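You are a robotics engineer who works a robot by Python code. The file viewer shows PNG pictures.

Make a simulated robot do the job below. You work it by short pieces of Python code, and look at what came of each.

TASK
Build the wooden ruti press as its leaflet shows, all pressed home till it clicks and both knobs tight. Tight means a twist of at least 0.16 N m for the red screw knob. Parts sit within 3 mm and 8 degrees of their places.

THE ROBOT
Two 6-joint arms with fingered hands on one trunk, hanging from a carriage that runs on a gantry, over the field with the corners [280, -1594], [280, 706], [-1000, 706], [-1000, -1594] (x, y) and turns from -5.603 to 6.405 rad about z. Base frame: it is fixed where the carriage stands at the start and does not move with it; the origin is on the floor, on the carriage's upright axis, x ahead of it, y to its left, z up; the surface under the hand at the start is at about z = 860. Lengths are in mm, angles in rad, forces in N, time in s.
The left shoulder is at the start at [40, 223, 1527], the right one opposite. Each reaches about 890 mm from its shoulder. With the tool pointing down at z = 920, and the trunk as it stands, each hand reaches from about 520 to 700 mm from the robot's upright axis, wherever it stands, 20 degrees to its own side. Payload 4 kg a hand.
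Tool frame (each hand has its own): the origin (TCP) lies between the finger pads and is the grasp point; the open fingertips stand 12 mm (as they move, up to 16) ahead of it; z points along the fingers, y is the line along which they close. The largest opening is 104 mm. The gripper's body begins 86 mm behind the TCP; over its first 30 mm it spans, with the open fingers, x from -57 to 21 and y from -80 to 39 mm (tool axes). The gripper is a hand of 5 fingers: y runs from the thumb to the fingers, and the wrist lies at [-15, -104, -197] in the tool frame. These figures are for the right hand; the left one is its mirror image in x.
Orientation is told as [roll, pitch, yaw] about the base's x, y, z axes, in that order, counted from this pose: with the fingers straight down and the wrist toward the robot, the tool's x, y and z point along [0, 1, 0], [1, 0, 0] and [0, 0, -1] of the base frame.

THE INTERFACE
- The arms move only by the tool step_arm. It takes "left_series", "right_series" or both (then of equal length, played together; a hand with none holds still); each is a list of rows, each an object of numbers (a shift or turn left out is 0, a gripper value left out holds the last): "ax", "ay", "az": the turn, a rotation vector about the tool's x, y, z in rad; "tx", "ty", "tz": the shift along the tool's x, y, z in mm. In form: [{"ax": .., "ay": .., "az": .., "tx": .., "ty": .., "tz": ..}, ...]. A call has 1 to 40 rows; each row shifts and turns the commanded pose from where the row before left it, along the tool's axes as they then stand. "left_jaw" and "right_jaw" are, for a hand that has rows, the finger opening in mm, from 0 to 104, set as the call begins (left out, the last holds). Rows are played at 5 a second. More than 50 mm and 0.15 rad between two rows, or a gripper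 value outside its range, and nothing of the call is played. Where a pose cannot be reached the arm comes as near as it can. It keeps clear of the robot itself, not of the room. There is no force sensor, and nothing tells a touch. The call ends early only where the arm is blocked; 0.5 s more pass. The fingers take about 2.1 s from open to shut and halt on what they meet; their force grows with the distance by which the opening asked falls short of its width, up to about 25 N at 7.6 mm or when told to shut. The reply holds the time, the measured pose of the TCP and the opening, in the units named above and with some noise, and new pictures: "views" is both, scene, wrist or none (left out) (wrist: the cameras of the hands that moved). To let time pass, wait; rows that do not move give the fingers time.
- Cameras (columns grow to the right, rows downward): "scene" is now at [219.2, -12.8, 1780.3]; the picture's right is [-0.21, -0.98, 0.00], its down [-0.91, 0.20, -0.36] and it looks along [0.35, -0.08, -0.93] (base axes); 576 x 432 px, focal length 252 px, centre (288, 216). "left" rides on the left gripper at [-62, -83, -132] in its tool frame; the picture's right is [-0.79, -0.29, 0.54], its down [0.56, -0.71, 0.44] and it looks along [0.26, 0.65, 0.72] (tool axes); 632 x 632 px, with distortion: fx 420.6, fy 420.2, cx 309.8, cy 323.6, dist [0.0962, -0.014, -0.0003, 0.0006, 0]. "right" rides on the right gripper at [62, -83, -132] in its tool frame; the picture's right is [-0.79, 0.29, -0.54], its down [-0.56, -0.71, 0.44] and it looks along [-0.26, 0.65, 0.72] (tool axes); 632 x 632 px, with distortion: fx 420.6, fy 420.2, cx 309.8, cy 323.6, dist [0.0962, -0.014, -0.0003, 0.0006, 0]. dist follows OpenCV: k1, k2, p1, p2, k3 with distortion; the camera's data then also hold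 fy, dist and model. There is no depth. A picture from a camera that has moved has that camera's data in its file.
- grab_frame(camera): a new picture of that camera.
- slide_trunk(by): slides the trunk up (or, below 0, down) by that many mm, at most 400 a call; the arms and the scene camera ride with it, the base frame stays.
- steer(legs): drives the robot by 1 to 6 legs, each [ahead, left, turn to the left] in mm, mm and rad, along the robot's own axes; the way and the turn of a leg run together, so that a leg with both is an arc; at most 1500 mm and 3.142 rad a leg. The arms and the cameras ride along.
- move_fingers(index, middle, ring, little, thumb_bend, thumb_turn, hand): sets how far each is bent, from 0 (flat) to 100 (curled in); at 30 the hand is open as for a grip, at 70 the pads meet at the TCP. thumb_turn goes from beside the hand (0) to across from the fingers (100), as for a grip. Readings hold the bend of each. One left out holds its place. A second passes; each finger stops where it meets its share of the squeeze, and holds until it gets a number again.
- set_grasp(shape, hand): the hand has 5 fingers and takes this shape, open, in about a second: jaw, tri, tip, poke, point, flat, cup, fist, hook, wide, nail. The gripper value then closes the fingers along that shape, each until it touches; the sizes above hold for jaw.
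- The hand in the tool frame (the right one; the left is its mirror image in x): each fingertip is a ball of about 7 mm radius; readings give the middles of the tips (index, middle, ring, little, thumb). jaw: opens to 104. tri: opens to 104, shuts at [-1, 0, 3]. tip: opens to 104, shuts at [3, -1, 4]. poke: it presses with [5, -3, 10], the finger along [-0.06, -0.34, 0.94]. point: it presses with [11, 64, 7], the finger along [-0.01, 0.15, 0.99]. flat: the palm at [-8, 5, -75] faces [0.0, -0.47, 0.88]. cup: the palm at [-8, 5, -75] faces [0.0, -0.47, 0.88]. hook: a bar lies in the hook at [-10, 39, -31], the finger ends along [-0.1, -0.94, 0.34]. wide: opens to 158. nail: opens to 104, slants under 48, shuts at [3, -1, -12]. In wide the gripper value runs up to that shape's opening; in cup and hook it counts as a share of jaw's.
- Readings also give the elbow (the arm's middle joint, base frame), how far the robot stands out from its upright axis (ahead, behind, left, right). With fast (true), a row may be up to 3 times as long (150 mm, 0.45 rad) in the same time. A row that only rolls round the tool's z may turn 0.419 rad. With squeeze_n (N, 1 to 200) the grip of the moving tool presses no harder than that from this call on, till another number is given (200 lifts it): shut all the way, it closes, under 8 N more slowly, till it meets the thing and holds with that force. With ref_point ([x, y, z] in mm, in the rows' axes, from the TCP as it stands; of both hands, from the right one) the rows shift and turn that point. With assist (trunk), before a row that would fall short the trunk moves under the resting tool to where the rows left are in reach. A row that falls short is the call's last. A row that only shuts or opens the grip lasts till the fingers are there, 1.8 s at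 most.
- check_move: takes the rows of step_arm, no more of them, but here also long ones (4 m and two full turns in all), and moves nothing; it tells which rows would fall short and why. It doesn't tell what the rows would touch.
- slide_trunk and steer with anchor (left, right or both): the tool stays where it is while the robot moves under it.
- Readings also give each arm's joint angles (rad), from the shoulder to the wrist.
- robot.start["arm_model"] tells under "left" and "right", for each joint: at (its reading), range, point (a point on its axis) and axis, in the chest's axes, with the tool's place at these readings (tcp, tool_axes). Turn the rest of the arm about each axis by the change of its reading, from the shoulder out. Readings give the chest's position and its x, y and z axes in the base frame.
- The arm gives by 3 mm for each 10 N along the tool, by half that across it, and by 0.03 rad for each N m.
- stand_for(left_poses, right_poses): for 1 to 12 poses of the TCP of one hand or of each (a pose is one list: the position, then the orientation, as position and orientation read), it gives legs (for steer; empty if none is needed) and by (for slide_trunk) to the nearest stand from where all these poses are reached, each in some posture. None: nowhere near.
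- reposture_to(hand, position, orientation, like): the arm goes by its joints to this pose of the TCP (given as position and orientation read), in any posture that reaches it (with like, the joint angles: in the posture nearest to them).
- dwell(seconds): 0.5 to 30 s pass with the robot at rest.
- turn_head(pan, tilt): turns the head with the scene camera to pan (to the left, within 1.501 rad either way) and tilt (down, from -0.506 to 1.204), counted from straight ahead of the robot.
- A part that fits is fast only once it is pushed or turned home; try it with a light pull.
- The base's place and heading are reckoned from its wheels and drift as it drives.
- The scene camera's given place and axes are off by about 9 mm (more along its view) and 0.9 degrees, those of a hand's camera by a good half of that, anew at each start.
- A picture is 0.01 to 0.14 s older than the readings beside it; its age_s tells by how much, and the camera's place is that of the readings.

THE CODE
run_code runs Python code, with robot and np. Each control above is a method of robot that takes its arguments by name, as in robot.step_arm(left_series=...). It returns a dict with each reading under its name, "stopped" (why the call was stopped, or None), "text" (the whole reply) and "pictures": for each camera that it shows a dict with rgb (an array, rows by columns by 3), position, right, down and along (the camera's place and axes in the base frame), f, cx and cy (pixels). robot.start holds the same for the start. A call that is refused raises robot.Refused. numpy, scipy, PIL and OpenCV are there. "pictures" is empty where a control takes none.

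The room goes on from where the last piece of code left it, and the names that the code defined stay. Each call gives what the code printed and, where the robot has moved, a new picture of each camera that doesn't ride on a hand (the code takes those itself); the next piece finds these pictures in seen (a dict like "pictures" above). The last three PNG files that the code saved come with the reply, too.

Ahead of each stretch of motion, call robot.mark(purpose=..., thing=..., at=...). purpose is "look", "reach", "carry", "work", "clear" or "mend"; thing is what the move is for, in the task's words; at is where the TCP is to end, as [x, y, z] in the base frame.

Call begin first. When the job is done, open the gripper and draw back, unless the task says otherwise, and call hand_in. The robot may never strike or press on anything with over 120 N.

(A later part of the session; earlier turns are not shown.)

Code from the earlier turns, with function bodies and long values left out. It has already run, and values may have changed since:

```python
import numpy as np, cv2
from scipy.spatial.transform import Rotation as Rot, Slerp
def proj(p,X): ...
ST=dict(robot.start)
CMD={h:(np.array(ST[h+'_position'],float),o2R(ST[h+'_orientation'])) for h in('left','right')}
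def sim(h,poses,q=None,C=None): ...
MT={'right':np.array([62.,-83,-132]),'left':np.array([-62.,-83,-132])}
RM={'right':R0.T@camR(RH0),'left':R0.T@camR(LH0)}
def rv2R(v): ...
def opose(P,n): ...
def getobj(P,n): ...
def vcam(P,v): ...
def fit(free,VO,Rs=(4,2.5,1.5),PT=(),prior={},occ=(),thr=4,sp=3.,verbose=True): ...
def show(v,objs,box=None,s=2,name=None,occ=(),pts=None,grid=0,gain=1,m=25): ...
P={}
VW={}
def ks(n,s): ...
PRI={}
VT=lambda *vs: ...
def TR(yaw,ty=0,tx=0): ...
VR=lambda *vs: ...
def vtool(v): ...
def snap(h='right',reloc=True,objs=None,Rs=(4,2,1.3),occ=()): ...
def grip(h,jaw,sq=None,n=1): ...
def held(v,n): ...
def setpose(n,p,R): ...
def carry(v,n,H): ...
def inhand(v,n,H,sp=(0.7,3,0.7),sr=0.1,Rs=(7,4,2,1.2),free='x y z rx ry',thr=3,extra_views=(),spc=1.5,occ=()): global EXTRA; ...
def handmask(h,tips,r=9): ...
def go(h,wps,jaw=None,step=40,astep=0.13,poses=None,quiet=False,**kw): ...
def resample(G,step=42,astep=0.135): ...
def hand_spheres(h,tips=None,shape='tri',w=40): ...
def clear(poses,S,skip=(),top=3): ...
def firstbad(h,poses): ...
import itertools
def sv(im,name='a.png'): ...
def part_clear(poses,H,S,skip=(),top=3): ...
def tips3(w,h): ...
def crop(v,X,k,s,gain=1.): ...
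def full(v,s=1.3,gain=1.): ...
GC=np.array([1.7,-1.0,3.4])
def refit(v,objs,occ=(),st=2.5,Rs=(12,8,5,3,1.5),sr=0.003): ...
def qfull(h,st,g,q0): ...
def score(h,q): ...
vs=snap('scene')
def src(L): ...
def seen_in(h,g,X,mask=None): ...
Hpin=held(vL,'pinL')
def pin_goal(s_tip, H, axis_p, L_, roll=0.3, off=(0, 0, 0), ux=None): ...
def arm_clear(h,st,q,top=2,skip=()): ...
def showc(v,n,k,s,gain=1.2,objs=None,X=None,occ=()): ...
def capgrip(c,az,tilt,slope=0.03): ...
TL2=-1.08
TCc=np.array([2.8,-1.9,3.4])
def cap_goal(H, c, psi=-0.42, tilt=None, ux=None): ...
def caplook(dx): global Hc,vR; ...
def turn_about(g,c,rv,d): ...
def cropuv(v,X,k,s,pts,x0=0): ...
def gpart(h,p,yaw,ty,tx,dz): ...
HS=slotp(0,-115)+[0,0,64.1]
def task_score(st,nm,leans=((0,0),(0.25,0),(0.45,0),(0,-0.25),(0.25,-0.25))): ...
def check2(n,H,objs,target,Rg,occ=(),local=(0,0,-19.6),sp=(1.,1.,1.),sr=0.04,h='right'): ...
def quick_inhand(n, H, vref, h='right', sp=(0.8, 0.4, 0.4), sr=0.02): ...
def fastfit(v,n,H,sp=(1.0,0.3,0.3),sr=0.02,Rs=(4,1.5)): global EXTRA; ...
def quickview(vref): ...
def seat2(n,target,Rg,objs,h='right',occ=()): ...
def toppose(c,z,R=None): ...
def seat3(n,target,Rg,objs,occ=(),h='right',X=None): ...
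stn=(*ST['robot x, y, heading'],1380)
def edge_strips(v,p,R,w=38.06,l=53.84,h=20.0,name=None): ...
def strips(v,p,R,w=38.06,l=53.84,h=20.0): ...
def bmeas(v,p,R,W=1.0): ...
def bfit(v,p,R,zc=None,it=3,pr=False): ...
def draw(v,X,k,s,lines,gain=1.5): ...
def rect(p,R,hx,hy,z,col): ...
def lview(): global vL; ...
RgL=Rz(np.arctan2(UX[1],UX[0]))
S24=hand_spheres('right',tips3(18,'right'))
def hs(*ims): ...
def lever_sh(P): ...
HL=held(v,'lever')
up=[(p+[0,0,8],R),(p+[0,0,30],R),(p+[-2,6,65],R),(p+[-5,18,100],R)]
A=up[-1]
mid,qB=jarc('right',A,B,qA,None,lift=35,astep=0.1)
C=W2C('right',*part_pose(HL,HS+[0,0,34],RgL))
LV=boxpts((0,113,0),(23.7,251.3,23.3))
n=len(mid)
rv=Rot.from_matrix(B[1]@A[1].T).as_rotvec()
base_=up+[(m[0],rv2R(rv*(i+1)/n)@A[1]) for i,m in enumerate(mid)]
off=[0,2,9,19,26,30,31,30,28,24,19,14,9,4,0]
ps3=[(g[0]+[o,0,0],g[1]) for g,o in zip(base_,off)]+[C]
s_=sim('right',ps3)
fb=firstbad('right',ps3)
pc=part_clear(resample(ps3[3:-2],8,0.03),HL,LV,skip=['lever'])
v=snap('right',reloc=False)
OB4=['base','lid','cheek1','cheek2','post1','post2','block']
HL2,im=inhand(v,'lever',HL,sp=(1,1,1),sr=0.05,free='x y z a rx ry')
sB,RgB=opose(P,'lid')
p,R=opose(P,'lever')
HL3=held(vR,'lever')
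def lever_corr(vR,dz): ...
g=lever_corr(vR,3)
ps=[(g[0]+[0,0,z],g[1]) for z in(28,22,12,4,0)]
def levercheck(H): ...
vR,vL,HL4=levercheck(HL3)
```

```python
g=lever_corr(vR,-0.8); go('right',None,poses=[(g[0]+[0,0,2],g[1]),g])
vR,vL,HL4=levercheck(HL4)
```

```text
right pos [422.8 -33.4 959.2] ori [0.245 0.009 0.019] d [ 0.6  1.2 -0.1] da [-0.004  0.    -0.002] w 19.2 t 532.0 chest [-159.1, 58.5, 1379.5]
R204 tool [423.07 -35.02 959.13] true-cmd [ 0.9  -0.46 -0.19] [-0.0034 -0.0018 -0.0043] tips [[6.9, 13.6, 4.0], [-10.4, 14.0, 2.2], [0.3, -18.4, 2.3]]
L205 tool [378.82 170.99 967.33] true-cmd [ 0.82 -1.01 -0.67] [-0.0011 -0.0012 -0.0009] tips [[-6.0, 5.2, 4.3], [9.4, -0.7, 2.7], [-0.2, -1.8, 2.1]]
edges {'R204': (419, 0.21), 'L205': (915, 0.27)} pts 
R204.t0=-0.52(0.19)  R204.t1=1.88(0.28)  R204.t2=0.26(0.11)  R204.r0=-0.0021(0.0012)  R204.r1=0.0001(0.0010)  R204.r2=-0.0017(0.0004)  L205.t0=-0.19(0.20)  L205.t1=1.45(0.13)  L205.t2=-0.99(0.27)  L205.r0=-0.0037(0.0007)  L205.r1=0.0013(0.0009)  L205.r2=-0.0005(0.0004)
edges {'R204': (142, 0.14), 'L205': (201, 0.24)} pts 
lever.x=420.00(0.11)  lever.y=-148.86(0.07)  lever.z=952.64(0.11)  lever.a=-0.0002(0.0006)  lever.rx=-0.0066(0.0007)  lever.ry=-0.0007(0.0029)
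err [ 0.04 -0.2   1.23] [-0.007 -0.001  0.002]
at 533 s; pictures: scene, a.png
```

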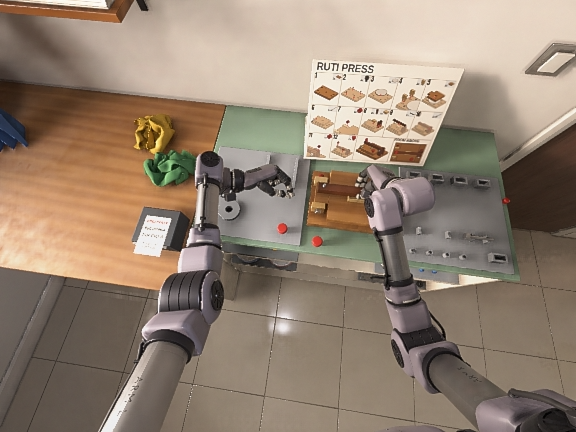

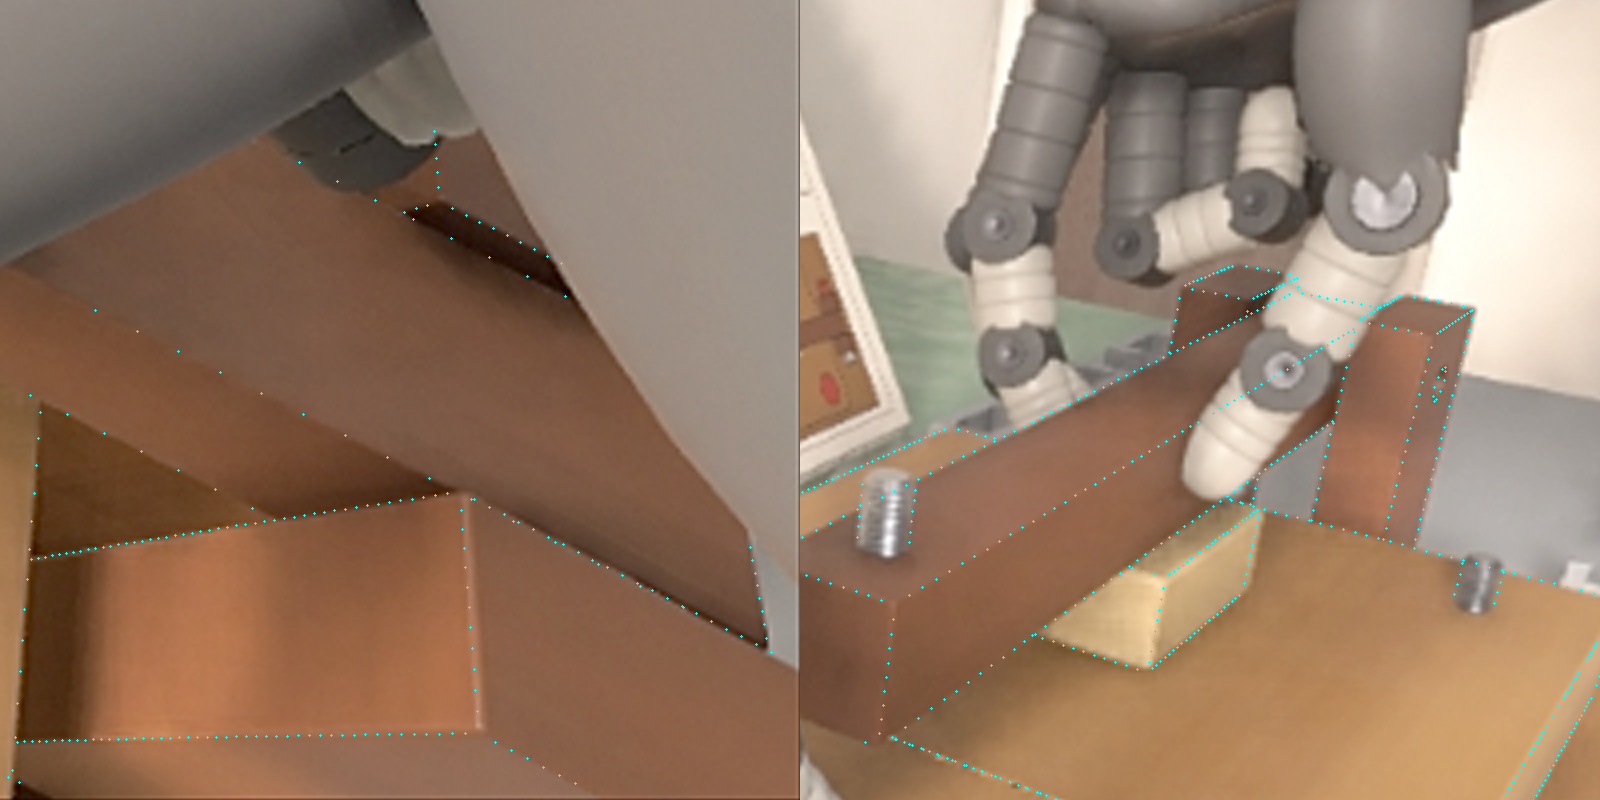

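```python
p,R=CMD['right']; go('right',None,poses=[(p+[0,0.1,-1.3],rv2R([0.004,0,0])@R)])
robot.mark(purpose='clear',thing='lever',at=[423,-34,1000])
grip('right',44)
Hrel=HL4
vR=snap('right',reloc=False); vL=snap('left',reloc=False); setpose('lever',HS,RgL)
def leverrest(vs,objs=['base','cheek1','cheek2','post1','post2','lid']):
    fit(sum([VT(w)+VR(w) for w in vs],[]),{w:objs for w in vs},Rs=(7,4,2,1.3),sp=2,prior=dict(PRI,**{k:(0,2.) for w in vs for k in VT(w)},**{k:(0,0.003) for w in vs for k in VR(w)}),occ=['lever','block'])
    fit(ks('lever','x y z a rx'),{w:['lever'] for w in vs},Rs=(4,2,1.3),sp=2,thr=3,occ=['post1','post2'])
    p,R=opose(P,'lever'); print('err',(p-HS).round(2),Rot.from_matrix(R@RgL.T).as_rotvec().round(3))
leverrest([vR,vL])
sv(hs(showc(vR,'lever',100,4,1.5,objs=OB4+['lever'],X=HS+[-10,10,5],occ=['lever','post2']),showc(vL,'lever',100,4,1.5,objs=OB4+['lever'],X=HS+[0,80,5],occ=['lever','post2'])))
```

```text
right pos [423.  -33.4 958.9] ori [0.253 0.01  0.018] d [0.8 1.1 0.9] da [ 0.     0.001 -0.003] w 19.2 t 535.9 chest [-159.1, 58.4, 1379.5]
grip None 44.0 [[7.9, 28.8, 3.7], [-9.6, 29.1, 4.3], [-0.6, -29.6, 3.7]] t 537.6
R206 tool [422.66 -34.   956.88] true-cmd [ 0.49  0.47 -1.15] [ 0.0017  0.002  -0.003 ] tips [[7.9, 28.8, 3.7], [-9.6, 29.1, 4.3], [-0.6, -29.6, 3.7]]
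L207 tool [378.91 170.98 967.43] true-cmd [ 0.91 -1.02 -0.57] [-0.0012 -0.0012 -0.0009] tips [[-6.0, 5.2, 4.3], [9.4, -0.7, 2.7], [-0.2, -1.8, 2.1]]
edges {'R206': (399, 0.2), 'L207': (904, 0.27)} pts 
R206.t0=-0.20(0.20)  R206.t1=1.10(0.29)  R206.t2=0.29(0.11)  R206.r0=-0.0019(0.0012)  R206.r1=-0.0012(0.0011)  R206.r2=-0.0030(0.0004)  L207.t0=-0.06(0.21)  L207.t1=1.24(0.14)  L207.t2=-0.93(0.28)  L207.r0=-0.0033(0.0008)  L207.r1=0.0022(0.0010)  L207.r2=-0.0007(0.0004)
edges {'R206': (144, 0.15), 'L207': (207, 0.2)} pts 
lever.x=420.65(0.15)  lever.y=-148.71(0.08)  lever.z=951.34(0.22)  lever.a=0.0017(0.0008)  lever.rx=-0.0011(0.0011)
err [ 0.69 -0.05 -0.06] [-0.001  0.     0.004]
at 539 s; pictures: scene, a.png
```

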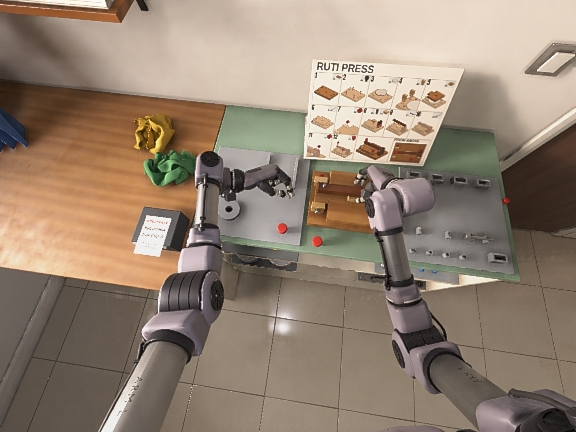

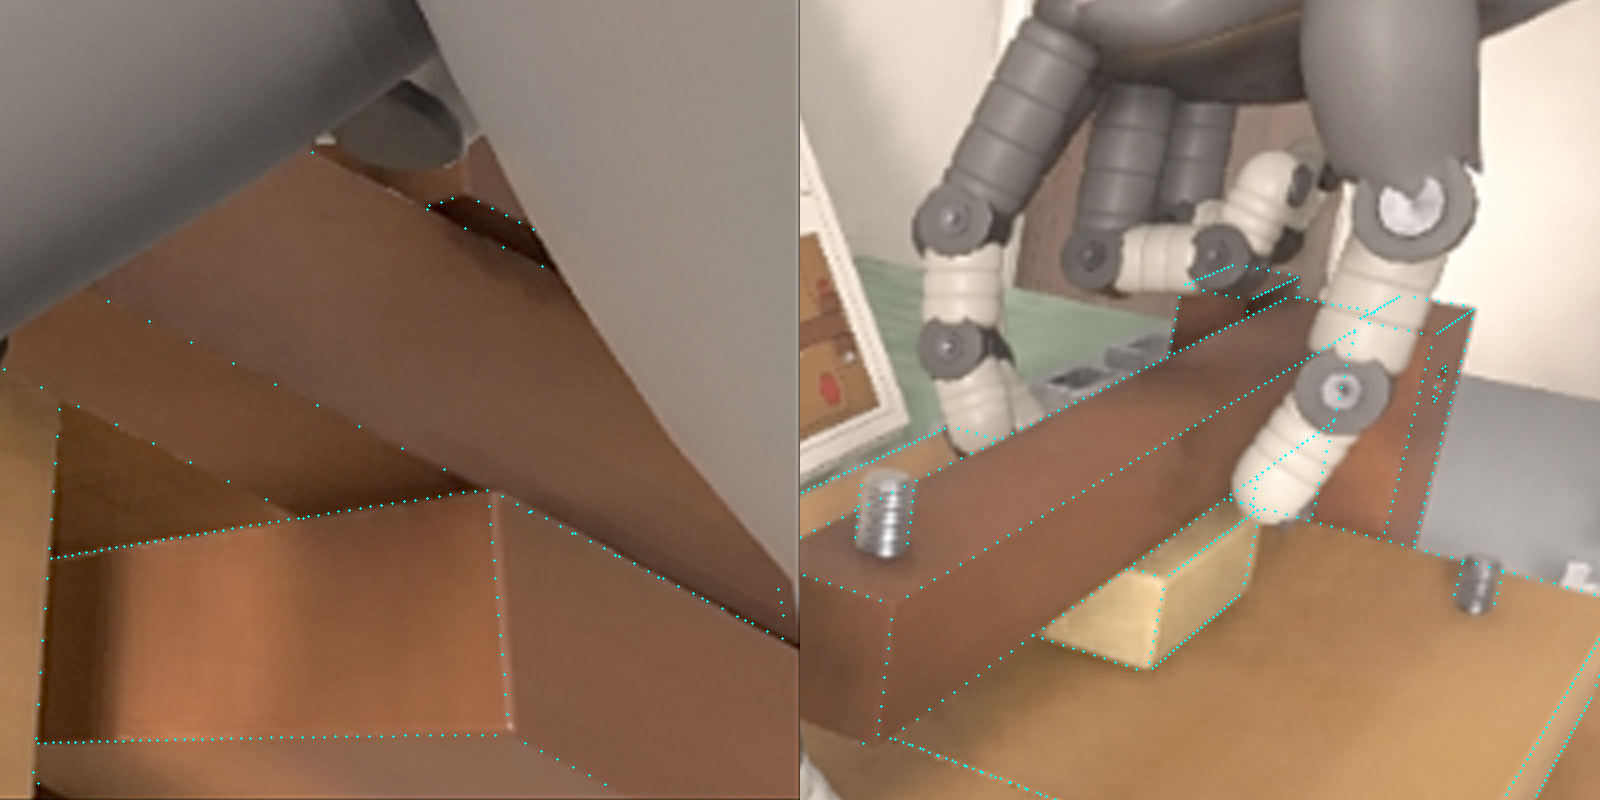

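```python
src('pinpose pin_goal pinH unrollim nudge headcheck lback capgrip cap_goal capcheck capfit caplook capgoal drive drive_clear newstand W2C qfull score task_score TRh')
for n in('pinS','cap1','knob1'):
    for q in getobj(P,n): print(n,q['k'],np.round(q['c'],2),np.round(q['h'],2),np.round(q['R'][:,2],2))
```

```text
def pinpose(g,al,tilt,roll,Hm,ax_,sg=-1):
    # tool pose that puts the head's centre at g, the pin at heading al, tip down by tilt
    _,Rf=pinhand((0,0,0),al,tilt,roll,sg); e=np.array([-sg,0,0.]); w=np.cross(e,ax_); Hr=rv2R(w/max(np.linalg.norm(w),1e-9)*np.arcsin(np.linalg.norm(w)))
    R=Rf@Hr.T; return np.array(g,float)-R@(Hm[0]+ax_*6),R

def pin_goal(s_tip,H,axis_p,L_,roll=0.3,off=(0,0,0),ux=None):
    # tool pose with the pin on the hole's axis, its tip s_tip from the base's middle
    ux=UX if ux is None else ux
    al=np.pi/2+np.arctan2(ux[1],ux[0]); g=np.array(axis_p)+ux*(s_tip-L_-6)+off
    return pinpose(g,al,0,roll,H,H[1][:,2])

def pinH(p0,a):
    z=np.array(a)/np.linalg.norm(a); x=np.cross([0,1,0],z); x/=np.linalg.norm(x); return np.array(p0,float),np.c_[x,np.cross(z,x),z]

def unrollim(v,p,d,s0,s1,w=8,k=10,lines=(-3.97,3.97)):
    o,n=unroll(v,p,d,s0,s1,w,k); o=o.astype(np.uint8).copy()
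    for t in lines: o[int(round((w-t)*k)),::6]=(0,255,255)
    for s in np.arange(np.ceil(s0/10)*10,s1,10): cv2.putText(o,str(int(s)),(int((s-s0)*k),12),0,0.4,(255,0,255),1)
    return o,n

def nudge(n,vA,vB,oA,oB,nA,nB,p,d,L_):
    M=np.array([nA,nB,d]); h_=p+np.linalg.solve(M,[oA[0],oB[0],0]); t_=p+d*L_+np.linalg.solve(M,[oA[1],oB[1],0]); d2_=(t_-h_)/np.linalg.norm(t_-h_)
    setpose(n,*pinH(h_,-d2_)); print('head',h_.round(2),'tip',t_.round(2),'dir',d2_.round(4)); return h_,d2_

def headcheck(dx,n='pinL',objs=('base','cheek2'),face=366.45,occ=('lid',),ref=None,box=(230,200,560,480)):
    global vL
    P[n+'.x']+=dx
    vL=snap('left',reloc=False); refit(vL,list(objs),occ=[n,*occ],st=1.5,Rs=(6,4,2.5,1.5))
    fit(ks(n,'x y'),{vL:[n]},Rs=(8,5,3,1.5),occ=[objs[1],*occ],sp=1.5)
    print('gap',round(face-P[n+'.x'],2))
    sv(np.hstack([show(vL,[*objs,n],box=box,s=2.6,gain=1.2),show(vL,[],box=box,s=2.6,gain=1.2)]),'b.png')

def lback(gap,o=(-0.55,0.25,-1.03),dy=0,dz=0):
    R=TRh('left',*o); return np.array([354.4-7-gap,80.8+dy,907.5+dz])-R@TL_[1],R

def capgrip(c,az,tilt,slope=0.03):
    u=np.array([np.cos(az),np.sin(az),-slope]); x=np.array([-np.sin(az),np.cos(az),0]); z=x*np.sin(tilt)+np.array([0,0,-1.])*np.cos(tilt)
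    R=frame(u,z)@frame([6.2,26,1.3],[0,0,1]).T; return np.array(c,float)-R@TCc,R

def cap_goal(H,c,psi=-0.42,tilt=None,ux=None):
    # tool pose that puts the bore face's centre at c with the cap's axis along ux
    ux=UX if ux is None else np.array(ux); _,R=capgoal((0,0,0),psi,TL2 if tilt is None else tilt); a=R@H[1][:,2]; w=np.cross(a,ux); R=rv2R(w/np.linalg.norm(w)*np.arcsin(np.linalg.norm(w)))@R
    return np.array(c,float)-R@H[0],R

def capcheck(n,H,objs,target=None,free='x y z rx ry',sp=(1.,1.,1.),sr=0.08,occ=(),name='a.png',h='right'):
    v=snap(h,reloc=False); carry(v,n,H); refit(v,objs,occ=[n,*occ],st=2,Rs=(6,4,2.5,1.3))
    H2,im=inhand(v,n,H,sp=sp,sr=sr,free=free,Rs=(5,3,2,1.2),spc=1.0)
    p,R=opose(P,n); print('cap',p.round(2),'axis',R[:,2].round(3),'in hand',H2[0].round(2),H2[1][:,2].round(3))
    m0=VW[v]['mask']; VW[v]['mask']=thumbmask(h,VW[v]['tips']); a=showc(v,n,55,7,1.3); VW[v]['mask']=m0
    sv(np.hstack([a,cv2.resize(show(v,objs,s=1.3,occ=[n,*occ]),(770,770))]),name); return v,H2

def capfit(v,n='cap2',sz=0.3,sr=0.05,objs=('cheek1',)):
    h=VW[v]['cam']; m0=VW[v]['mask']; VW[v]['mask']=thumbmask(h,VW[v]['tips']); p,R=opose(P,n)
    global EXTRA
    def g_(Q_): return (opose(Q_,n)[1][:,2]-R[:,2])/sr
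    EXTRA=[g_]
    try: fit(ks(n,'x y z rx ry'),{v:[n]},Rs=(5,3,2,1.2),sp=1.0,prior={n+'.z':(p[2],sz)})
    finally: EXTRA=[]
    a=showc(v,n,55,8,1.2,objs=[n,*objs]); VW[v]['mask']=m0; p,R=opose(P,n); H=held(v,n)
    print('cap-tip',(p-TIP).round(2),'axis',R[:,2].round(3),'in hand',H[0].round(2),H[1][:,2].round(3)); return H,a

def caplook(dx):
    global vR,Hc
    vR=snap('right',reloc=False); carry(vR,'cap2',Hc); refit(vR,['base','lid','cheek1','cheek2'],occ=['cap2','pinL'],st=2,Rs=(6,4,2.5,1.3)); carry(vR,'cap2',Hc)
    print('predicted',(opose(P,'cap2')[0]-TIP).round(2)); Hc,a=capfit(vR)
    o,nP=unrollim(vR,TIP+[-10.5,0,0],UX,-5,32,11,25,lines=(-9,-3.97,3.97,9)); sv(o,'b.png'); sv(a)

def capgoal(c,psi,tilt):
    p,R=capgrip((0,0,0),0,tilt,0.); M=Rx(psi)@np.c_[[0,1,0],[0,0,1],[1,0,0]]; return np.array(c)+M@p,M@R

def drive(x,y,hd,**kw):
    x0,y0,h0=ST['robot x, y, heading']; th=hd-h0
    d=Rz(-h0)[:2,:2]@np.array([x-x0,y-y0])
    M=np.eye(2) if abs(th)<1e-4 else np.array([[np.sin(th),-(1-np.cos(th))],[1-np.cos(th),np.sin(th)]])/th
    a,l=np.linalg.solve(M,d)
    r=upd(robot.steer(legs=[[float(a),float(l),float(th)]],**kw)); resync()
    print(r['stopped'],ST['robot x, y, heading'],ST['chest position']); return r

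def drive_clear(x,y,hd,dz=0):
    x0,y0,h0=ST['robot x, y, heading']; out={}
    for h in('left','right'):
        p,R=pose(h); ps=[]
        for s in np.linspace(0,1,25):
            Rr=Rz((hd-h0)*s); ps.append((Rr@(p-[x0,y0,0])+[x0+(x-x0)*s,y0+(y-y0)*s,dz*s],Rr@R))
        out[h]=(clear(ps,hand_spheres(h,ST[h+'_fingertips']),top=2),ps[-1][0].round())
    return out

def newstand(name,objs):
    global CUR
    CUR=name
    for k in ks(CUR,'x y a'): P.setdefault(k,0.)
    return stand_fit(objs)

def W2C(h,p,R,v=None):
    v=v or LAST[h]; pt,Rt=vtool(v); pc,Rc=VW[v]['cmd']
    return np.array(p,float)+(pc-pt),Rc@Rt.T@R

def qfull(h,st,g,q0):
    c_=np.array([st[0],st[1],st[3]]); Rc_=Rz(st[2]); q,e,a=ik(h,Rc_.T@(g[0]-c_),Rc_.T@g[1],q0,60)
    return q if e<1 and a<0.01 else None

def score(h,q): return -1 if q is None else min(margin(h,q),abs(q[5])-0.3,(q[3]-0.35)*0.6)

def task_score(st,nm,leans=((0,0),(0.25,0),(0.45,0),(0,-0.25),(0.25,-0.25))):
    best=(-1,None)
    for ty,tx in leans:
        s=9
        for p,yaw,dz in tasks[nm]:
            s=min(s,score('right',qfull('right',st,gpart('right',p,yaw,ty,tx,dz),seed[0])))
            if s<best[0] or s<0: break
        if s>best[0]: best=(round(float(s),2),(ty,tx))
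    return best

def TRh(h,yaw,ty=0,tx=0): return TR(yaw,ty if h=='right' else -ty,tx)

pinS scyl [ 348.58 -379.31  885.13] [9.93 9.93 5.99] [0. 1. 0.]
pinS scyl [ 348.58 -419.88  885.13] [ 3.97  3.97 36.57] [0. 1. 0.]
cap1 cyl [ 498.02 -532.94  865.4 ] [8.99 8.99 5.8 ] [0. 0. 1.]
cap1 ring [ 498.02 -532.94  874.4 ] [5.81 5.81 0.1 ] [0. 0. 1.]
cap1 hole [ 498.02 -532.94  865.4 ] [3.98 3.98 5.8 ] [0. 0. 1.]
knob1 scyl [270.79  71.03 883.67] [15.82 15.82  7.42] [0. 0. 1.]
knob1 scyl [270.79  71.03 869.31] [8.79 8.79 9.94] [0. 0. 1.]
at 539 s; pictures: none, as the robot has not moved
```

```python
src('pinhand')
names=[k for k,x in globals().items() if isinstance(x,tuple) and len(x)==2 and isinstance(x[0],np.ndarray) and x[0].shape==(3,) and k.startswith('H')]
for k in names: print(k,globals()[k][0].round(1),globals()[k][1][:,2].round(2))
print(opose(P,'pinS'),opose(P,'pinL'))
for w in('L107','L108','L109','L110','L132','L134','L135','L136'):
    if w in VW: print(w,VW[w]['cmd'][0].round(1),np.round(Rot.from_matrix(VW[w]['cmd'][1]@TR(0).T).as_euler('xyz'),2),VW[w]['tips'][[0,1,4]].tolist())
vs=[w for w in VW if w[0] in'LR' and 20<proj(vcam(P,w),[[348.6,-410,885]])[0].min() and proj(vcam(P,w),[[348.6,-410,885]])[0].max()<610]
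vs=sorted(vs,key=lambda w:np.linalg.norm(vcam(P,w)['position']-[348.6,-410,885]))[:8]; print([(w,vcam(P,w)['position'].round().tolist()) for w in vs])
sv(np.vstack([hs(*[crop(w,[348.6,-410,885],100,2,1.3) for w in vs[:4]]),hs(*[crop(w,[348.6,-410,885],100,2,1.3) for w in vs[4:8]])]),'a.png')
sv(hs(*[full(w,0.85) for w in('L107','L108','L109') if w in VW]),'b.png')
```

```text
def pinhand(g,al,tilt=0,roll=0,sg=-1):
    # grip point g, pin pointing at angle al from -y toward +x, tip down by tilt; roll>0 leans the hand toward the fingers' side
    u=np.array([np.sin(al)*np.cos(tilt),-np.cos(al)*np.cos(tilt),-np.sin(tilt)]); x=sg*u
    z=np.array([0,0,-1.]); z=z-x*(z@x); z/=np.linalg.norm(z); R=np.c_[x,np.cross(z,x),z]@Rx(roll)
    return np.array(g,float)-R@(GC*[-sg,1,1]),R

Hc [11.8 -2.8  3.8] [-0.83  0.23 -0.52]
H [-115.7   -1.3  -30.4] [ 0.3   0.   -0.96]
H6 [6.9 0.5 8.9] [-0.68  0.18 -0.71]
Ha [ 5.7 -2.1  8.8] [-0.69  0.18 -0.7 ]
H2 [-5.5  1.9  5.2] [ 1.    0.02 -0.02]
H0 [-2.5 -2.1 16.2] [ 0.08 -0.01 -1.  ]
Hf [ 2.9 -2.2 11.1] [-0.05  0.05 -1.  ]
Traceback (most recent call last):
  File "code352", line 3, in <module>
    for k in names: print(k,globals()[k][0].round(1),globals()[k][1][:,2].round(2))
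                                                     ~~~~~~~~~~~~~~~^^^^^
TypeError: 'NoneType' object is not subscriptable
at 539 s; pictures: none, as the robot has not moved
```

```python
for k in names:
    try: print(k,globals()[k][0].round(1),globals()[k][1][:,2].round(2))
    except Exception: pass
print(opose(P,'pinS'),opose(P,'pinL'),GC)
for w in('L107','L108','L109','L110','L132','L134','L135','L136','L138','L140'):
    if w in VW: print(w,VW[w]['cmd'][0].round(1),np.round(Rot.from_matrix(VW[w]['cmd'][1]@TR(0).T).as_euler('xyz'),2),VW[w]['tips'][[0,1,4]].tolist())
vs=[w for w in VW if w[0] in'LR' and 20<proj(vcam(P,w),[[348.6,-410,885]])[0].min() and proj(vcam(P,w),[[348.6,-410,885]])[0].max()<610]
vs=sorted(vs,key=lambda w:np.linalg.norm(vcam(P,w)['position']-[348.6,-410,885]))[:8]; print([(w,vcam(P,w)['position'].round().tolist()) for w in vs])
sv(np.vstack([hs(*[crop(w,[348.6,-410,885],100,2,1.3) for w in vs[:4]]),hs(*[crop(w,[348.6,-410,885],100,2,1.3) for w in vs[4:8]])]),'a.png')
sv(hs(*[full(w,0.85) for w in('L107','L108','L109') if w in VW]),'b.png')
```

```text
Hc [11.8 -2.8  3.8] [-0.83  0.23 -0.52]
H [-115.7   -1.3  -30.4] [ 0.3   0.   -0.96]
H6 [6.9 0.5 8.9] [-0.68  0.18 -0.71]
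Ha [ 5.7 -2.1  8.8] [-0.69  0.18 -0.7 ]
H2 [-5.5  1.9  5.2] [ 1.    0.02 -0.02]
H0 [-2.5 -2.1 16.2] [ 0.08 -0.01 -1.  ]
Hf [ 2.9 -2.2 11.1] [-0.05  0.05 -1.  ]
Hpin [-5.5  1.6  4.9] [ 1.    0.02 -0.02]
Hp0 [-5.5  1.6  4.9] [ 1.    0.02 -0.02]
Hc2 [10.  -1.6  6.4] [-0.83  0.21 -0.52]
Hprev [11.1 -3.4  3.8] [-0.83  0.21 -0.52]
Hq [-2.7 -1.9 17.3] [ 0.08 -0.02 -1.  ]
Ht [ 1.1 -3.3 74.6] [-0.03  0.02 -1.  ]
H1 [ 1.1 -3.3 74.6] [-0.03  0.02 -1.  ]
Hp [ 1.1 -3.3 74.6] [-0.03  0.02 -1.  ]
HL [-113.5   -3.6  -21.1] [ 0.25 -0.   -0.97]
HL2 [-113.8   -4.3  -20.5] [ 0.24 -0.02 -0.97]
HL3 [-113.7   -4.3  -20.4] [ 0.24 -0.01 -0.97]
HL4 [-113.5   -4.1  -21.1] [ 0.25 -0.01 -0.97]
Hrel [-113.5   -4.1  -21.1] [ 0.25 -0.01 -0.97]
(array([ 348.58326493, -385.30553256,  885.12768912]), array([[ 1.,  0.,  0.],
       [ 0.,  0.,  1.],
       [ 0., -1.,  0.]])) (array([366.4,  80.4, 906.8]), array([[ 0.        ,  0.00202341, -0.99999795],
       [-0.        ,  0.99999795,  0.00202341],
       [ 1.        , -0.        ,  0.        ]])) [ 1.7 -1.   3.4]
L107 [ 349.4 -217.5  976.9] [ 0. -0.  0.] [[-11.9, 55.8, 4.0], [9.7, 58.5, 3.9], [-0.4, -59.2, 2.2]]
L108 [ 350.4 -220.7  912. ] [-0.  0.  0.] [[-8.1, 24.2, 3.3], [9.9, 23.5, 3.1], [-0.1, -22.6, 2.3]]
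L109 [ 349.5 -220.6  888.7] [-0.  0.  0.] [[-6.4, 9.3, 3.4], [9.2, 13.1, 4.0], [-0.5, -14.5, 2.1]]
L110 [ 349.5 -220.6  916.7] [-0.  0.  0.] [[-6.1, 8.7, 3.9], [9.2, 13.1, 4.0], [-0.2, -12.7, 0.9]]
L132 [240.1  80.7 910.1] [-0.02  0.3   1.59] [[-5.7, 7.7, 3.8], [10.0, 9.5, 4.1], [-0.2, -12.1, 2.1]]
L134 [247.7  80.6 910.4] [-0.02  0.3   1.59] [[-5.7, 7.7, 3.8], [10.0, 9.5, 4.1], [-0.2, -12.1, 2.1]]
L135 [271.7  80.8 910.4] [-0.02  0.3   1.59] [[-5.7, 7.7, 3.8], [10.0, 9.5, 4.1], [-0.2, -12.1, 2.1]]
L136 [339.7  79.9 910.7] [-0.02  0.3   1.59] [[-5.7, 7.7, 3.8], [10.0, 9.5, 4.1], [-0.2, -12.1, 2.1]]
L138 [315.   75.5 912.8] [-0.02  0.3   1.59] [[-6.0, 5.2, 4.3], [10.1, 1.0, 2.8], [0.3, -3.2, 1.9]]
L140 [337.5  75.7 912.8] [-0.02  0.3   1.59] [[-6.0, 5.2, 4.3], [9.6, 0.0, 2.2], [-0.2, -1.9, 1.8]]
[('R184', [223.0, -558.0, 1039.0]), ('R183', [221.0, -560.0, 1066.0]), ('R81', [560.0, -177.0, 1051.0]), ('R80', [559.0, -179.0, 1081.0]), ('R48', [187.0, -712.0, 1104.0]), ('L197', [307.0, 286.0, 1058.0]), ('L195', [307.0, 286.0, 1058.0]), ('L196', [307.0, 286.0, 1058.0])]
at 539 s; pictures: a.png, b.png
```

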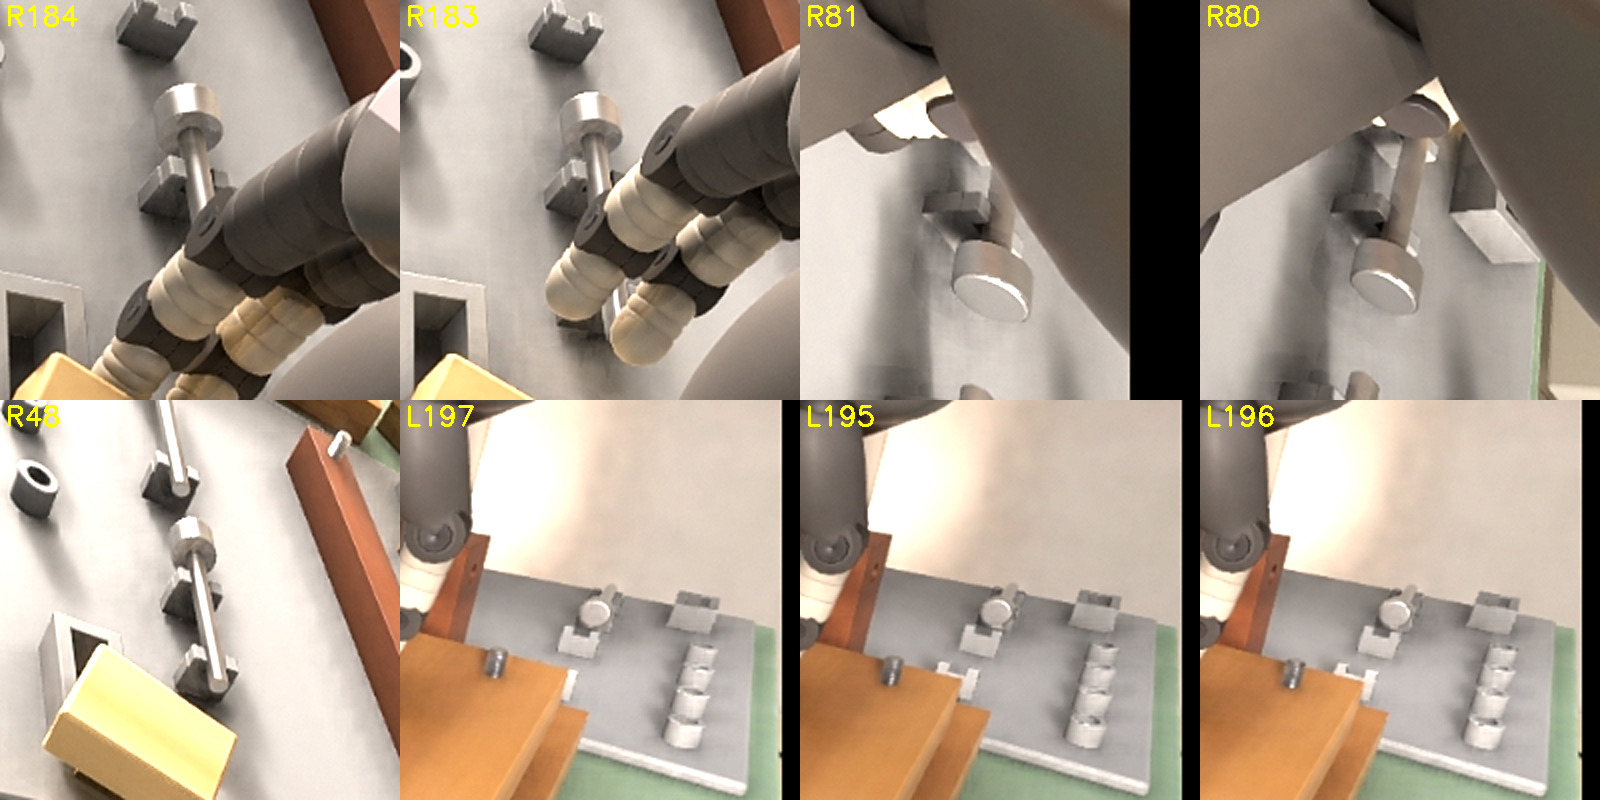

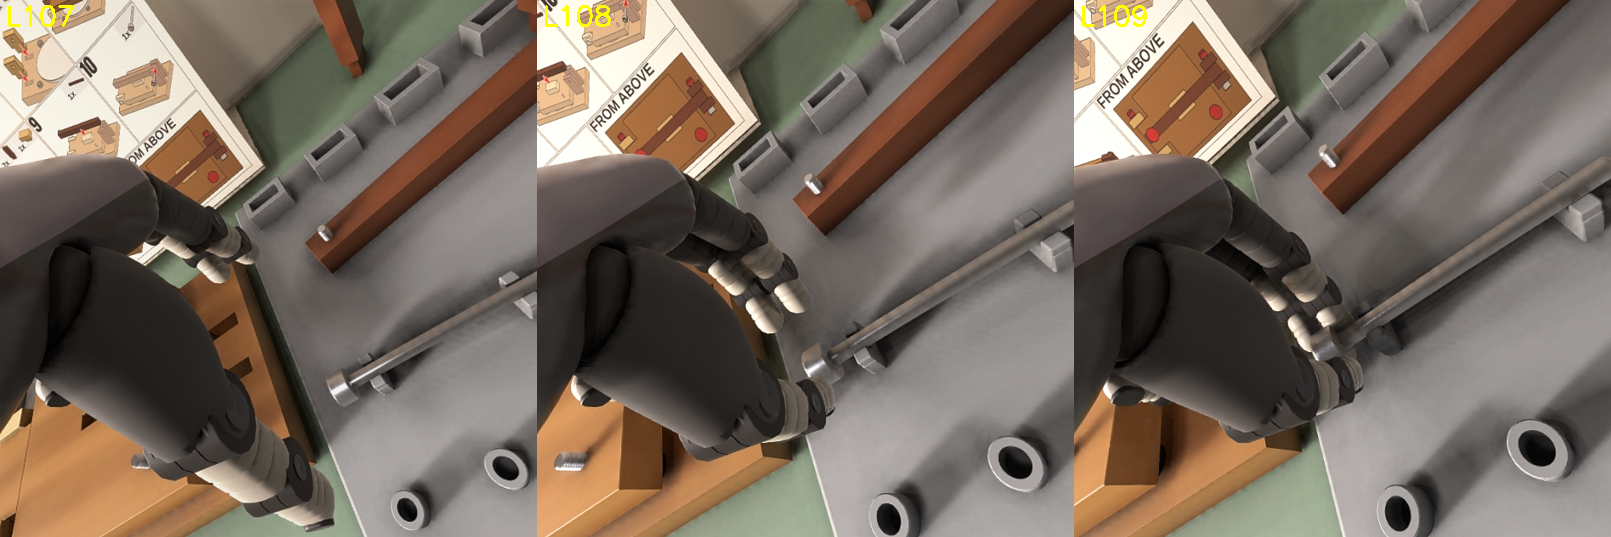

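```python
print(ST['left_joint angles'],ST['right_joint angles'],stn,ST['robot x, y, heading'])
gP=(np.array([349.5,-381.1,888.7]),TR(0)); LS=71.15
gI0=pin_goal(-31-12,Hpin,HS,LS); gI1=pin_goal(-31+LS-8,Hpin,HS,LS); print(gI0[0],gI1[0])
seedsL=[np.array(ST['left_joint angles'])]+[np.array([0.3,0.4,0,1.4,a,-1.1,b]) for a,b in((0.4,0),(0.9,-1.3),(-0.6,1.3),(-0.9,-1.3))]
def bq2(h,st,g,seeds):
    best=(-1,None)
    for s in seeds:
        q=qfull(h,st,g,s)
        if q is not None:
            sc=score(h,q)
            if sc>best[0]: best=(sc,q)
            if sc>0.1: break
    return best
for st in [(-59,-541,0.05,1380),(-120,-690,0,1380)]:
    for g in(gP,gI0,gI1): s,q=bq2('left',st,g,seedsL); print(st,round(s,2),None if q is None else q.round(2))
import time; t0=time.time(); res=[]
for x in(-160,-110,-60,-10):
  for y in(-500,-560,-620,-680,-740):
    for hd in(-0.2,0.05,0.3,0.55):
      for z in(1380,):
        st=(x,y,hd,z); s1,q1=bq2('left',st,gI0,seedsL[1:])
        if s1<0.1: continue
        s2=score('left',qfull('left',st,gI1,q1)); s3,q3=bq2('left',st,gP,seedsL[1:])
        res.append((round(min(s1,s2,s3),2),st,round(s1,2),round(s2,2),round(s3,2),q1.round(2).tolist(),None if q3 is None else q3.round(2).tolist()))
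for r in sorted(res,key=lambda r:-r[0])[:12]: print(r)
print(time.time()-t0)
```

```text
[0.745, -0.204, 0.0, 0.75, 1.134, -1.478, -0.819] [0.084, 0.113, 0.0, 1.92, 0.087, -1.323, 0.466] (-157.3, 62.7, 0.357, 1380) [-157.4, 62.7, 0.357]
[ 300.22398082 -148.65204389  956.42002797] [ 375.37382698 -148.80410296  956.42002797]
(-59, -541, 0.05, 1380) -1 None
(-59, -541, 0.05, 1380) 0.0 [ 0.01  0.22  0.    2.03 -0.14 -2.01  1.49]
(-59, -541, 0.05, 1380) 0.06 [ 0.23  0.15  0.    1.77 -0.21 -1.95  1.43]
(-120, -690, 0, 1380) 0.32 [-0.04  0.14  0.    1.86  0.11 -1.17  0.04]
(-120, -690, 0, 1380) 0.25 [ 0.09  0.7   0.    1.69  0.36 -1.76  1.61]
(-120, -690, 0, 1380) 0.29 [ 0.4   0.52  0.    1.36  0.14 -1.72  1.42]
(np.float64(0.45), (-160, -740, -0.2, 1380), np.float64(0.73), np.float64(0.45), np.float64(0.67), [-0.42, 1.31, 0.0, 1.62, 0.93, -1.26, 1.98], [-0.23, 0.6, 0.0, 1.84, 0.33, -0.97, 0.43])
(np.float64(0.34), (-160, -680, -0.2, 1380), np.float64(0.56), np.float64(0.34), np.float64(0.56), [-0.35, 1.19, 0.0, 1.78, 0.8, -1.44, 2.06], [-0.16, 0.38, 0.0, 1.88, 0.17, -1.09, 0.35])
(np.float64(0.32), (-110, -740, 0.05, 1380), np.float64(0.32), np.float64(0.37), np.float64(0.42), [0.17, 0.71, 0.0, 1.55, 0.36, -1.69, 1.48], [-0.02, 0.24, 0.0, 1.83, 0.24, -1.15, 0.01])
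(np.float64(0.32), (-60, -740, 0.05, 1380), np.float64(0.39), np.float64(0.32), np.float64(0.47), [-0.09, 0.9, 0.0, 1.75, 0.55, -1.62, 1.67], [-0.18, 0.29, 0.0, 1.97, 0.25, -1.13, 0.07])
(np.float64(0.31), (-160, -740, 0.05, 1380), np.float64(0.34), np.float64(0.31), np.float64(0.38), [0.39, 0.58, 0.0, 1.33, 0.2, -1.67, 1.36], [0.13, 0.2, 0.0, 1.66, 0.22, -1.14, -0.03])
(np.float64(0.22), (-160, -620, -0.2, 1380), np.float64(0.32), np.float64(0.22), np.float64(0.34), [-0.22, 0.97, 0.0, 1.89, 0.62, -1.68, 2.04], [-0.1, 0.16, 0.0, 1.89, 0.0, -1.16, 0.27])
(np.float64(0.21), (-60, -680, 0.05, 1380), np.float64(0.25), np.float64(0.21), np.float64(0.23), [-0.08, 0.76, 0.0, 1.89, 0.42, -1.76, 1.7], [-0.17, 0.05, 0.0, 2.0, 0.07, -1.19, -0.03])
(np.float64(0.21), (-10, -680, 0.05, 1380), np.float64(0.45), np.float64(0.21), np.float64(0.25), [-0.41, 1.07, 0.0, 2.06, 0.63, -1.55, 2.0], [-0.32, 0.07, 0.0, 2.13, 0.08, -1.16, -0.01])
(np.float64(0.2), (-160, -680, 0.05, 1380), np.float64(0.23), np.float64(0.37), np.float64(0.2), [0.34, 0.48, 0.0, 1.48, 0.12, -1.77, 1.42], [0.12, 0.02, 0.0, 1.69, 0.05, -1.17, -0.05])
(np.float64(0.2), (-110, -680, 0.05, 1380), np.float64(0.2), np.float64(0.27), np.float64(0.22), [0.15, 0.59, 0.0, 1.7, 0.25, -1.8, 1.53], [-0.02, 0.04, 0.0, 1.86, 0.06, -1.19, -0.04])
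(np.float64(0.17), (-10, -740, 0.3, 1380), np.float64(0.24), np.float64(0.32), np.float64(0.17), [0.24, 0.46, 0.0, 1.65, 0.13, -1.76, 1.24], [-0.07, -0.01, 0.0, 1.94, 0.18, -1.25, -0.31])
(np.float64(0.12), (-60, -740, 0.3, 1380), np.float64(0.28), np.float64(0.41), np.float64(0.12), [0.4, 0.35, 0.0, 1.45, 0.01, -1.72, 1.18], [0.07, -0.06, 0.0, 1.79, 0.14, -1.24, -0.32])
3.879502773284912
at 539 s; pictures: none, as the robot has not moved
```

```python
for q in getobj(P,'env'): print(q['k'],np.round(q['c'],1),np.round(q['h'],1),round(np.arctan2(q['R'][1,0],q['R'][0,0]),3))
print(TCc,TL2)
seedsR=[np.array([0.3,0.4,0,1.4,a,-1.1,b]) for a,b in((0.4,0),(0.9,-1.3),(-0.6,1.3),(1.5,-2.2),(0,-1.5))]
cA=opose(P,'cap1')[0]
res=[]
for az in(3.04,):
  g=capgrip(cA+[0,0,10.8],az,-1.08,0.02)
  for x in(-130,-50,40,120,200,270):
    for y in(-600,-700,-800,-900,-1000,-1100):
      for hd in(-0.1,0.4,0.7,0.95,1.2,1.5,1.8):
        st=(x,y,hd,1380); s,q=bq2('right',st,g,seedsR[1:4])
        if s>0.1: res.append((round(float(s),2),st,az,q.round(2).tolist()))
for r in sorted(res,key=lambda r:-r[0])[:8]: print(r)
print('nearest to placing stand')
for r in sorted([r for r in res if r[0]>0.2],key=lambda r:np.hypot(r[1][0]-40,r[1][1]+600)+300*abs(r[1][2]-0.8))[:10]: print(r)
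```

```text
box [509. -30. 840.] [274. 510.  20.] 0.0
box [ 813.    0. 1100.] [  30. 1000.  400.] 0.0
box [ 417. -353.  864.] [165. 165.   4.] 0.0
box [417. 285. 864.] [165. 165.   4.] 0.0
cyl [ 282.5 -221.   875. ] [8.  8.  7.5] 0.0
cyl [ 282.5 -271.   875. ] [8.  8.  7.5] 0.0
cyl [ 282.5 -321.   875. ] [8.  8.  7.5] 0.0
cyl [ 282.5 -371.   875. ] [8.  8.  7.5] 0.0
box [ 297. -465.  878.] [14. 23. 10.] 0.0
box [ 349. -250.  877.] [12.   4.5  9. ] 0.0
box [242. 545. 896.] [55. 55. 37.] 0.0
cyl [490. 602. 885.] [97.5 97.5 27.5] 0.0
box [675. -36. 700.] [0.5 0.5 0.5] 0.0
box [400. 900. 840.] [360. 425.  20.] 0.0
box [ 349. -333.  877.] [12.   4.5  9. ] 0.0
box [ 349. -403.  877.] [12.   4.5  9. ] 0.0
box [ 349. -447.  877.] [12.   4.5  9. ] 0.0
box [505. 163. 874.] [65.  4.  6.] 0.0
box [505. 263. 874.] [65.  4.  6.] 0.0
cyl [341. 364. 874.] [31. 31.  6.] 0.0
[ 2.8 -1.9  3.4] -1.08
(0.48, (120, -900, 1.2, 1380), 3.04, [-0.11, 0.39, 0.0, 1.65, 1.67, -0.94, -2.52])
(0.45, (120, -800, 0.95, 1380), 3.04, [-0.12, 0.29, 0.0, 1.69, 1.59, -1.19, -2.56])
(0.44, (120, -1100, 1.5, 1380), 3.04, [0.17, 0.45, 0.0, 1.25, 1.77, -0.8, -2.57])
(0.43, (200, -800, 1.2, 1380), 3.04, [-0.48, 0.39, 0.0, 1.96, 1.67, -0.81, -2.58])
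(0.43, (200, -1100, 1.5, 1380), 3.04, [0.1, 0.29, 0.0, 1.44, 1.5, -0.73, -2.41])
(0.4, (120, -1000, 1.2, 1380), 3.04, [0.17, 0.22, 0.0, 1.37, 1.5, -1.02, -2.52])
(0.39, (120, -700, 0.7, 1380), 3.04, [-0.1, 0.24, 0.0, 1.69, 1.55, -1.44, -2.61])
(0.37, (-50, -900, 1.8, 1380), 3.04, [-0.71, 0.82, 0.0, 0.97, 0.06, 1.15, -0.48])
nearest to placing stand
(0.23, (40, -600, 0.7, 1380), 3.04, [-0.06, 0.55, 0.0, 1.49, 1.88, -1.47, -2.77])
(0.27, (120, -600, 0.7, 1380), 3.04, [-0.28, 0.51, 0.0, 1.75, 1.83, -1.35, -2.73])
(0.21, (40, -600, 0.4, 1380), 3.04, [0.27, 0.18, 0.0, 1.26, 1.47, -1.8, -2.76])
(0.33, (40, -700, 0.7, 1380), 3.04, [0.11, 0.32, 0.0, 1.42, 1.63, -1.5, -2.67])
(0.24, (40, -700, 0.95, 1380), 3.04, [-0.18, 0.64, 0.0, 1.56, 2.01, -1.19, -2.77])
(0.39, (120, -700, 0.7, 1380), 3.04, [-0.1, 0.24, 0.0, 1.69, 1.55, -1.44, -2.61])
(0.3, (120, -700, 0.95, 1380), 3.04, [-0.35, 0.55, 0.0, 1.8, 1.88, -1.07, -2.7])
(0.29, (200, -600, 0.7, 1380), 3.04, [-0.46, 0.41, 0.0, 1.94, 1.71, -1.29, -2.71])
(0.24, (120, -600, 0.4, 1380), 3.04, [0.02, 0.15, 0.0, 1.58, 1.46, -1.76, -2.68])
(0.28, (200, -700, 0.7, 1380), 3.04, [-0.28, 0.1, 0.0, 1.87, 1.4, -1.44, -2.6])
at 539 s; pictures: none, as the robot has not moved
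```

```python
for w in('R129','R133','R137','R139'):
    print(w,VW[w]['cmd'][0].round(1),vcam(P,w)['position'].round())
stP=(-130,-740,-0.1,1380)
for g in(gP,gI0,gI1): s,q=bq2('left',stP,g,seedsL[1:]); print(round(s,2),q.round(2),arm_clear('left',stP,q))
Xs=np.array([[340,-148.7,951.],[389,-148.7,951.],[450,-148.7,951.],[349,-381,915.],[349,-456,915.]])
MASKR=handmask('right',tips3(44,'right'))
res=[]
for px in(330,380,430):
 for py in(-620,-680,-740):
  for pz in(930,980):
   for yaw in(0.9,1.2,1.48):
    for ty in(0.45,0.75):
     for tx in(-0.5,-0.3,0):
      g=(np.array([px,py,pz],float),TR(yaw,ty,tx)); u,pc,dd=seen_in('right',g,Xs)
      if u.min()<40 or u.max()>590: continue
      ui=u.astype(int)
      if (MASKR[ui[:,1],ui[:,0]]>0).any()==bool(MASKR[631,631]>0 or MASKR[450,600]>0) and (MASKR[ui[:,1],ui[:,0]]==MASKR[450,600]).any(): continue
      s,q=bq2('right',stP,g,seedsR[1:4])
      if s>0.15: res.append((round(float(s),2),(px,py,pz),(yaw,ty,tx),pc.round().tolist(),ui[[1,4]].tolist(),q.round(2).tolist()))
print(len(res))
for r in sorted(res,key=lambda r:-r[3][1]+0.7*r[3][2])[:12]: print(r)
```

```text
R129 [ 450. -250.  985.] [ 464. -367. 1098.]
R133 [ 450. -250.  985.] [ 464. -367. 1099.]
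R137 [ 450. -250.  985.] [ 464. -367. 1099.]
R139 [ 450. -250.  985.] [ 463. -367. 1099.]
0.64 [-0.16  0.46  0.    1.87  0.3  -1.05  0.27] ([(165.6, 'env7', 31, 0), (176.2, 'pinS', 31, 0)], array([ -73., -368., 1071.]))
0.51 [-0.16  1.05  0.    1.64  0.7  -1.5   1.79] ([(195.2, 'post2', 31, 0), (209.0, 'lever', 31, 0)], array([ -35., -225., 1207.]))
0.39 [ 0.3   0.75  0.    1.29  0.37 -1.61  1.48] ([(171.9, 'post2', 31, 0), (180.5, 'lever', 31, 0)], array([  58., -298., 1149.]))
2
(0.17, (430, -740, 980), (1.2, 0.75, -0.5), [387.0, -869.0, 1078.0], [[150, 235], [131, 334]], [0.73, -0.16, 0.0, 0.84, 1.14, -1.5, -0.74])
(0.16, (380, -740, 980), (1.48, 0.75, -0.5), [374.0, -876.0, 1078.0], [[283, 218], [261, 307]], [0.78, -0.18, 0.0, 0.74, 1.12, -1.72, -0.86])
at 539 s; pictures: none, as the robot has not moved
```

```python
def cam_pose(h,pc,target,u=(200,260),rollv=0.):
    # tool pose with the camera at pc that shows target at pixel u; rollv turns about the line of sight
    d=np.array([(u[0]-309.8)/430,(u[1]-323.6)/430,1.]); d/=np.linalg.norm(d); w=np.array(target,float)-pc; w/=np.linalg.norm(w)
    def fr(a,dn): x=np.cross(dn,a); x/=np.linalg.norm(x); return np.c_[x,np.cross(a,x),a]
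    Rc=rv2R(w*rollv)@fr(w,np.array([0,0,-1.]))@fr(d,np.array([0,1.,0])).T; R=Rc@RM[h].T; return pc-R@MT[h],R
res=[]; t0=time.time(); S44=hand_spheres('right',tips3(44,'right'))
stands=[(-130,-740,-0.1,1380),(-110,-740,0.05,1380),(-60,-700,0.05,1380),(-60,-760,0.2,1380),(-20,-740,0.2,1380),(-30,-780,0.3,1380)]
for st in stands:
  s1,q1=bq2('left',st,gI0,seedsL[1:]); sl=min(s1,score('left',qfull('left',st,gI1,q1)),bq2('left',st,gP,seedsL[1:])[0]); best=[]
  for pc in itertools.product((300,380,460),(-640,-720,-800),(1000,1070)):
    for u in((150,200),(280,200),(200,330)):
      for rl in(-0.6,-0.3,0,0.3,0.6):
        g=cam_pose('right',np.array(pc,float),[370,-200,945],u,rl)
        if g[0][2]<905: continue
        q=qfull('right',st,g,np.array([0.3,0.2,0,1.3,1.2,-1.3,-1.2])); s=score('right',q)
        if s>0.15: best.append((round(float(s),2),pc,u,rl,g[0].round().tolist(),q.round(2).tolist()))
  print(st,round(sl,2),len(best),round(time.time()-t0))
  for b in sorted(best,key=lambda b:-b[1][1]+0.5*b[1][2]-300*b[0])[:3]: print('   ',b)
```

```text
(-130, -740, -0.1, 1380) 0.39 0 5
(-110, -740, 0.05, 1380) 0.32 2 10
    (0.18, (380, -800, 1000), (200, 330), -0.3, [427.0, -642.0, 968.0], [0.66, -0.13, 0.0, 0.78, 1.47, -1.48, -1.4])
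    (0.22, (460, -800, 1070), (150, 200), -0.6, [529.0, -657.0, 1016.0], [0.89, -0.16, 0.0, 0.72, 1.16, -1.39, -1.53])
(-60, -700, 0.05, 1380) 0.25 19 13
    (0.23, (460, -800, 1000), (150, 200), -0.6, [528.0, -652.0, 961.0], [0.67, -0.08, 0.0, 0.9, 1.32, -1.44, -1.59])
    (0.21, (460, -800, 1000), (280, 200), -0.6, [492.0, -651.0, 930.0], [0.77, -0.13, 0.0, 0.71, 1.11, -1.59, -1.63])
    (0.19, (460, -800, 1000), (150, 200), -0.3, [516.0, -656.0, 936.0], [0.76, -0.07, 0.0, 0.66, 1.29, -1.43, -1.43])
(-60, -760, 0.2, 1380) 0.3 23 16
    (0.17, (460, -720, 1000), (150, 200), -0.3, [513.0, -575.0, 934.0], [0.75, -0.16, 0.0, 0.67, 1.23, -1.24, -1.38])
    (0.27, (460, -800, 1000), (150, 200), 0, [498.0, -660.0, 915.0], [0.65, -0.03, 0.0, 0.8, 1.29, -1.38, -1.08])
    (0.27, (460, -800, 1000), (200, 330), -0.6, [488.0, -635.0, 983.0], [0.66, -0.03, 0.0, 0.89, 1.52, -1.56, -1.6])
(-20, -740, 0.2, 1380) 0.27 33 18
    (0.16, (460, -720, 1000), (200, 330), 0, [475.0, -560.0, 952.0], [0.62, -0.14, 0.0, 0.77, 1.46, -1.45, -1.15])
    (0.16, (460, -720, 1000), (200, 330), 0.3, [464.0, -563.0, 941.0], [0.61, -0.13, 0.0, 0.71, 1.48, -1.43, -0.92])
    (0.25, (460, -800, 1000), (200, 330), 0, [478.0, -640.0, 954.0], [0.5, -0.0, 0.0, 0.99, 1.57, -1.53, -1.06])
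(-30, -780, 0.3, 1380) 0.28 40 21
    (0.2, (460, -720, 1000), (200, 330), 0, [475.0, -560.0, 952.0], [0.64, -0.1, 0.0, 0.75, 1.51, -1.38, -1.16])
    (0.2, (460, -720, 1000), (200, 330), 0.3, [464.0, -563.0, 941.0], [0.63, -0.1, 0.0, 0.68, 1.53, -1.35, -0.93])
    (0.18, (460, -720, 1000), (200, 330), -0.3, [482.0, -557.0, 966.0], [0.61, -0.11, 0.0, 0.88, 1.47, -1.41, -1.35])
at 539 s; pictures: none, as the robot has not moved
```

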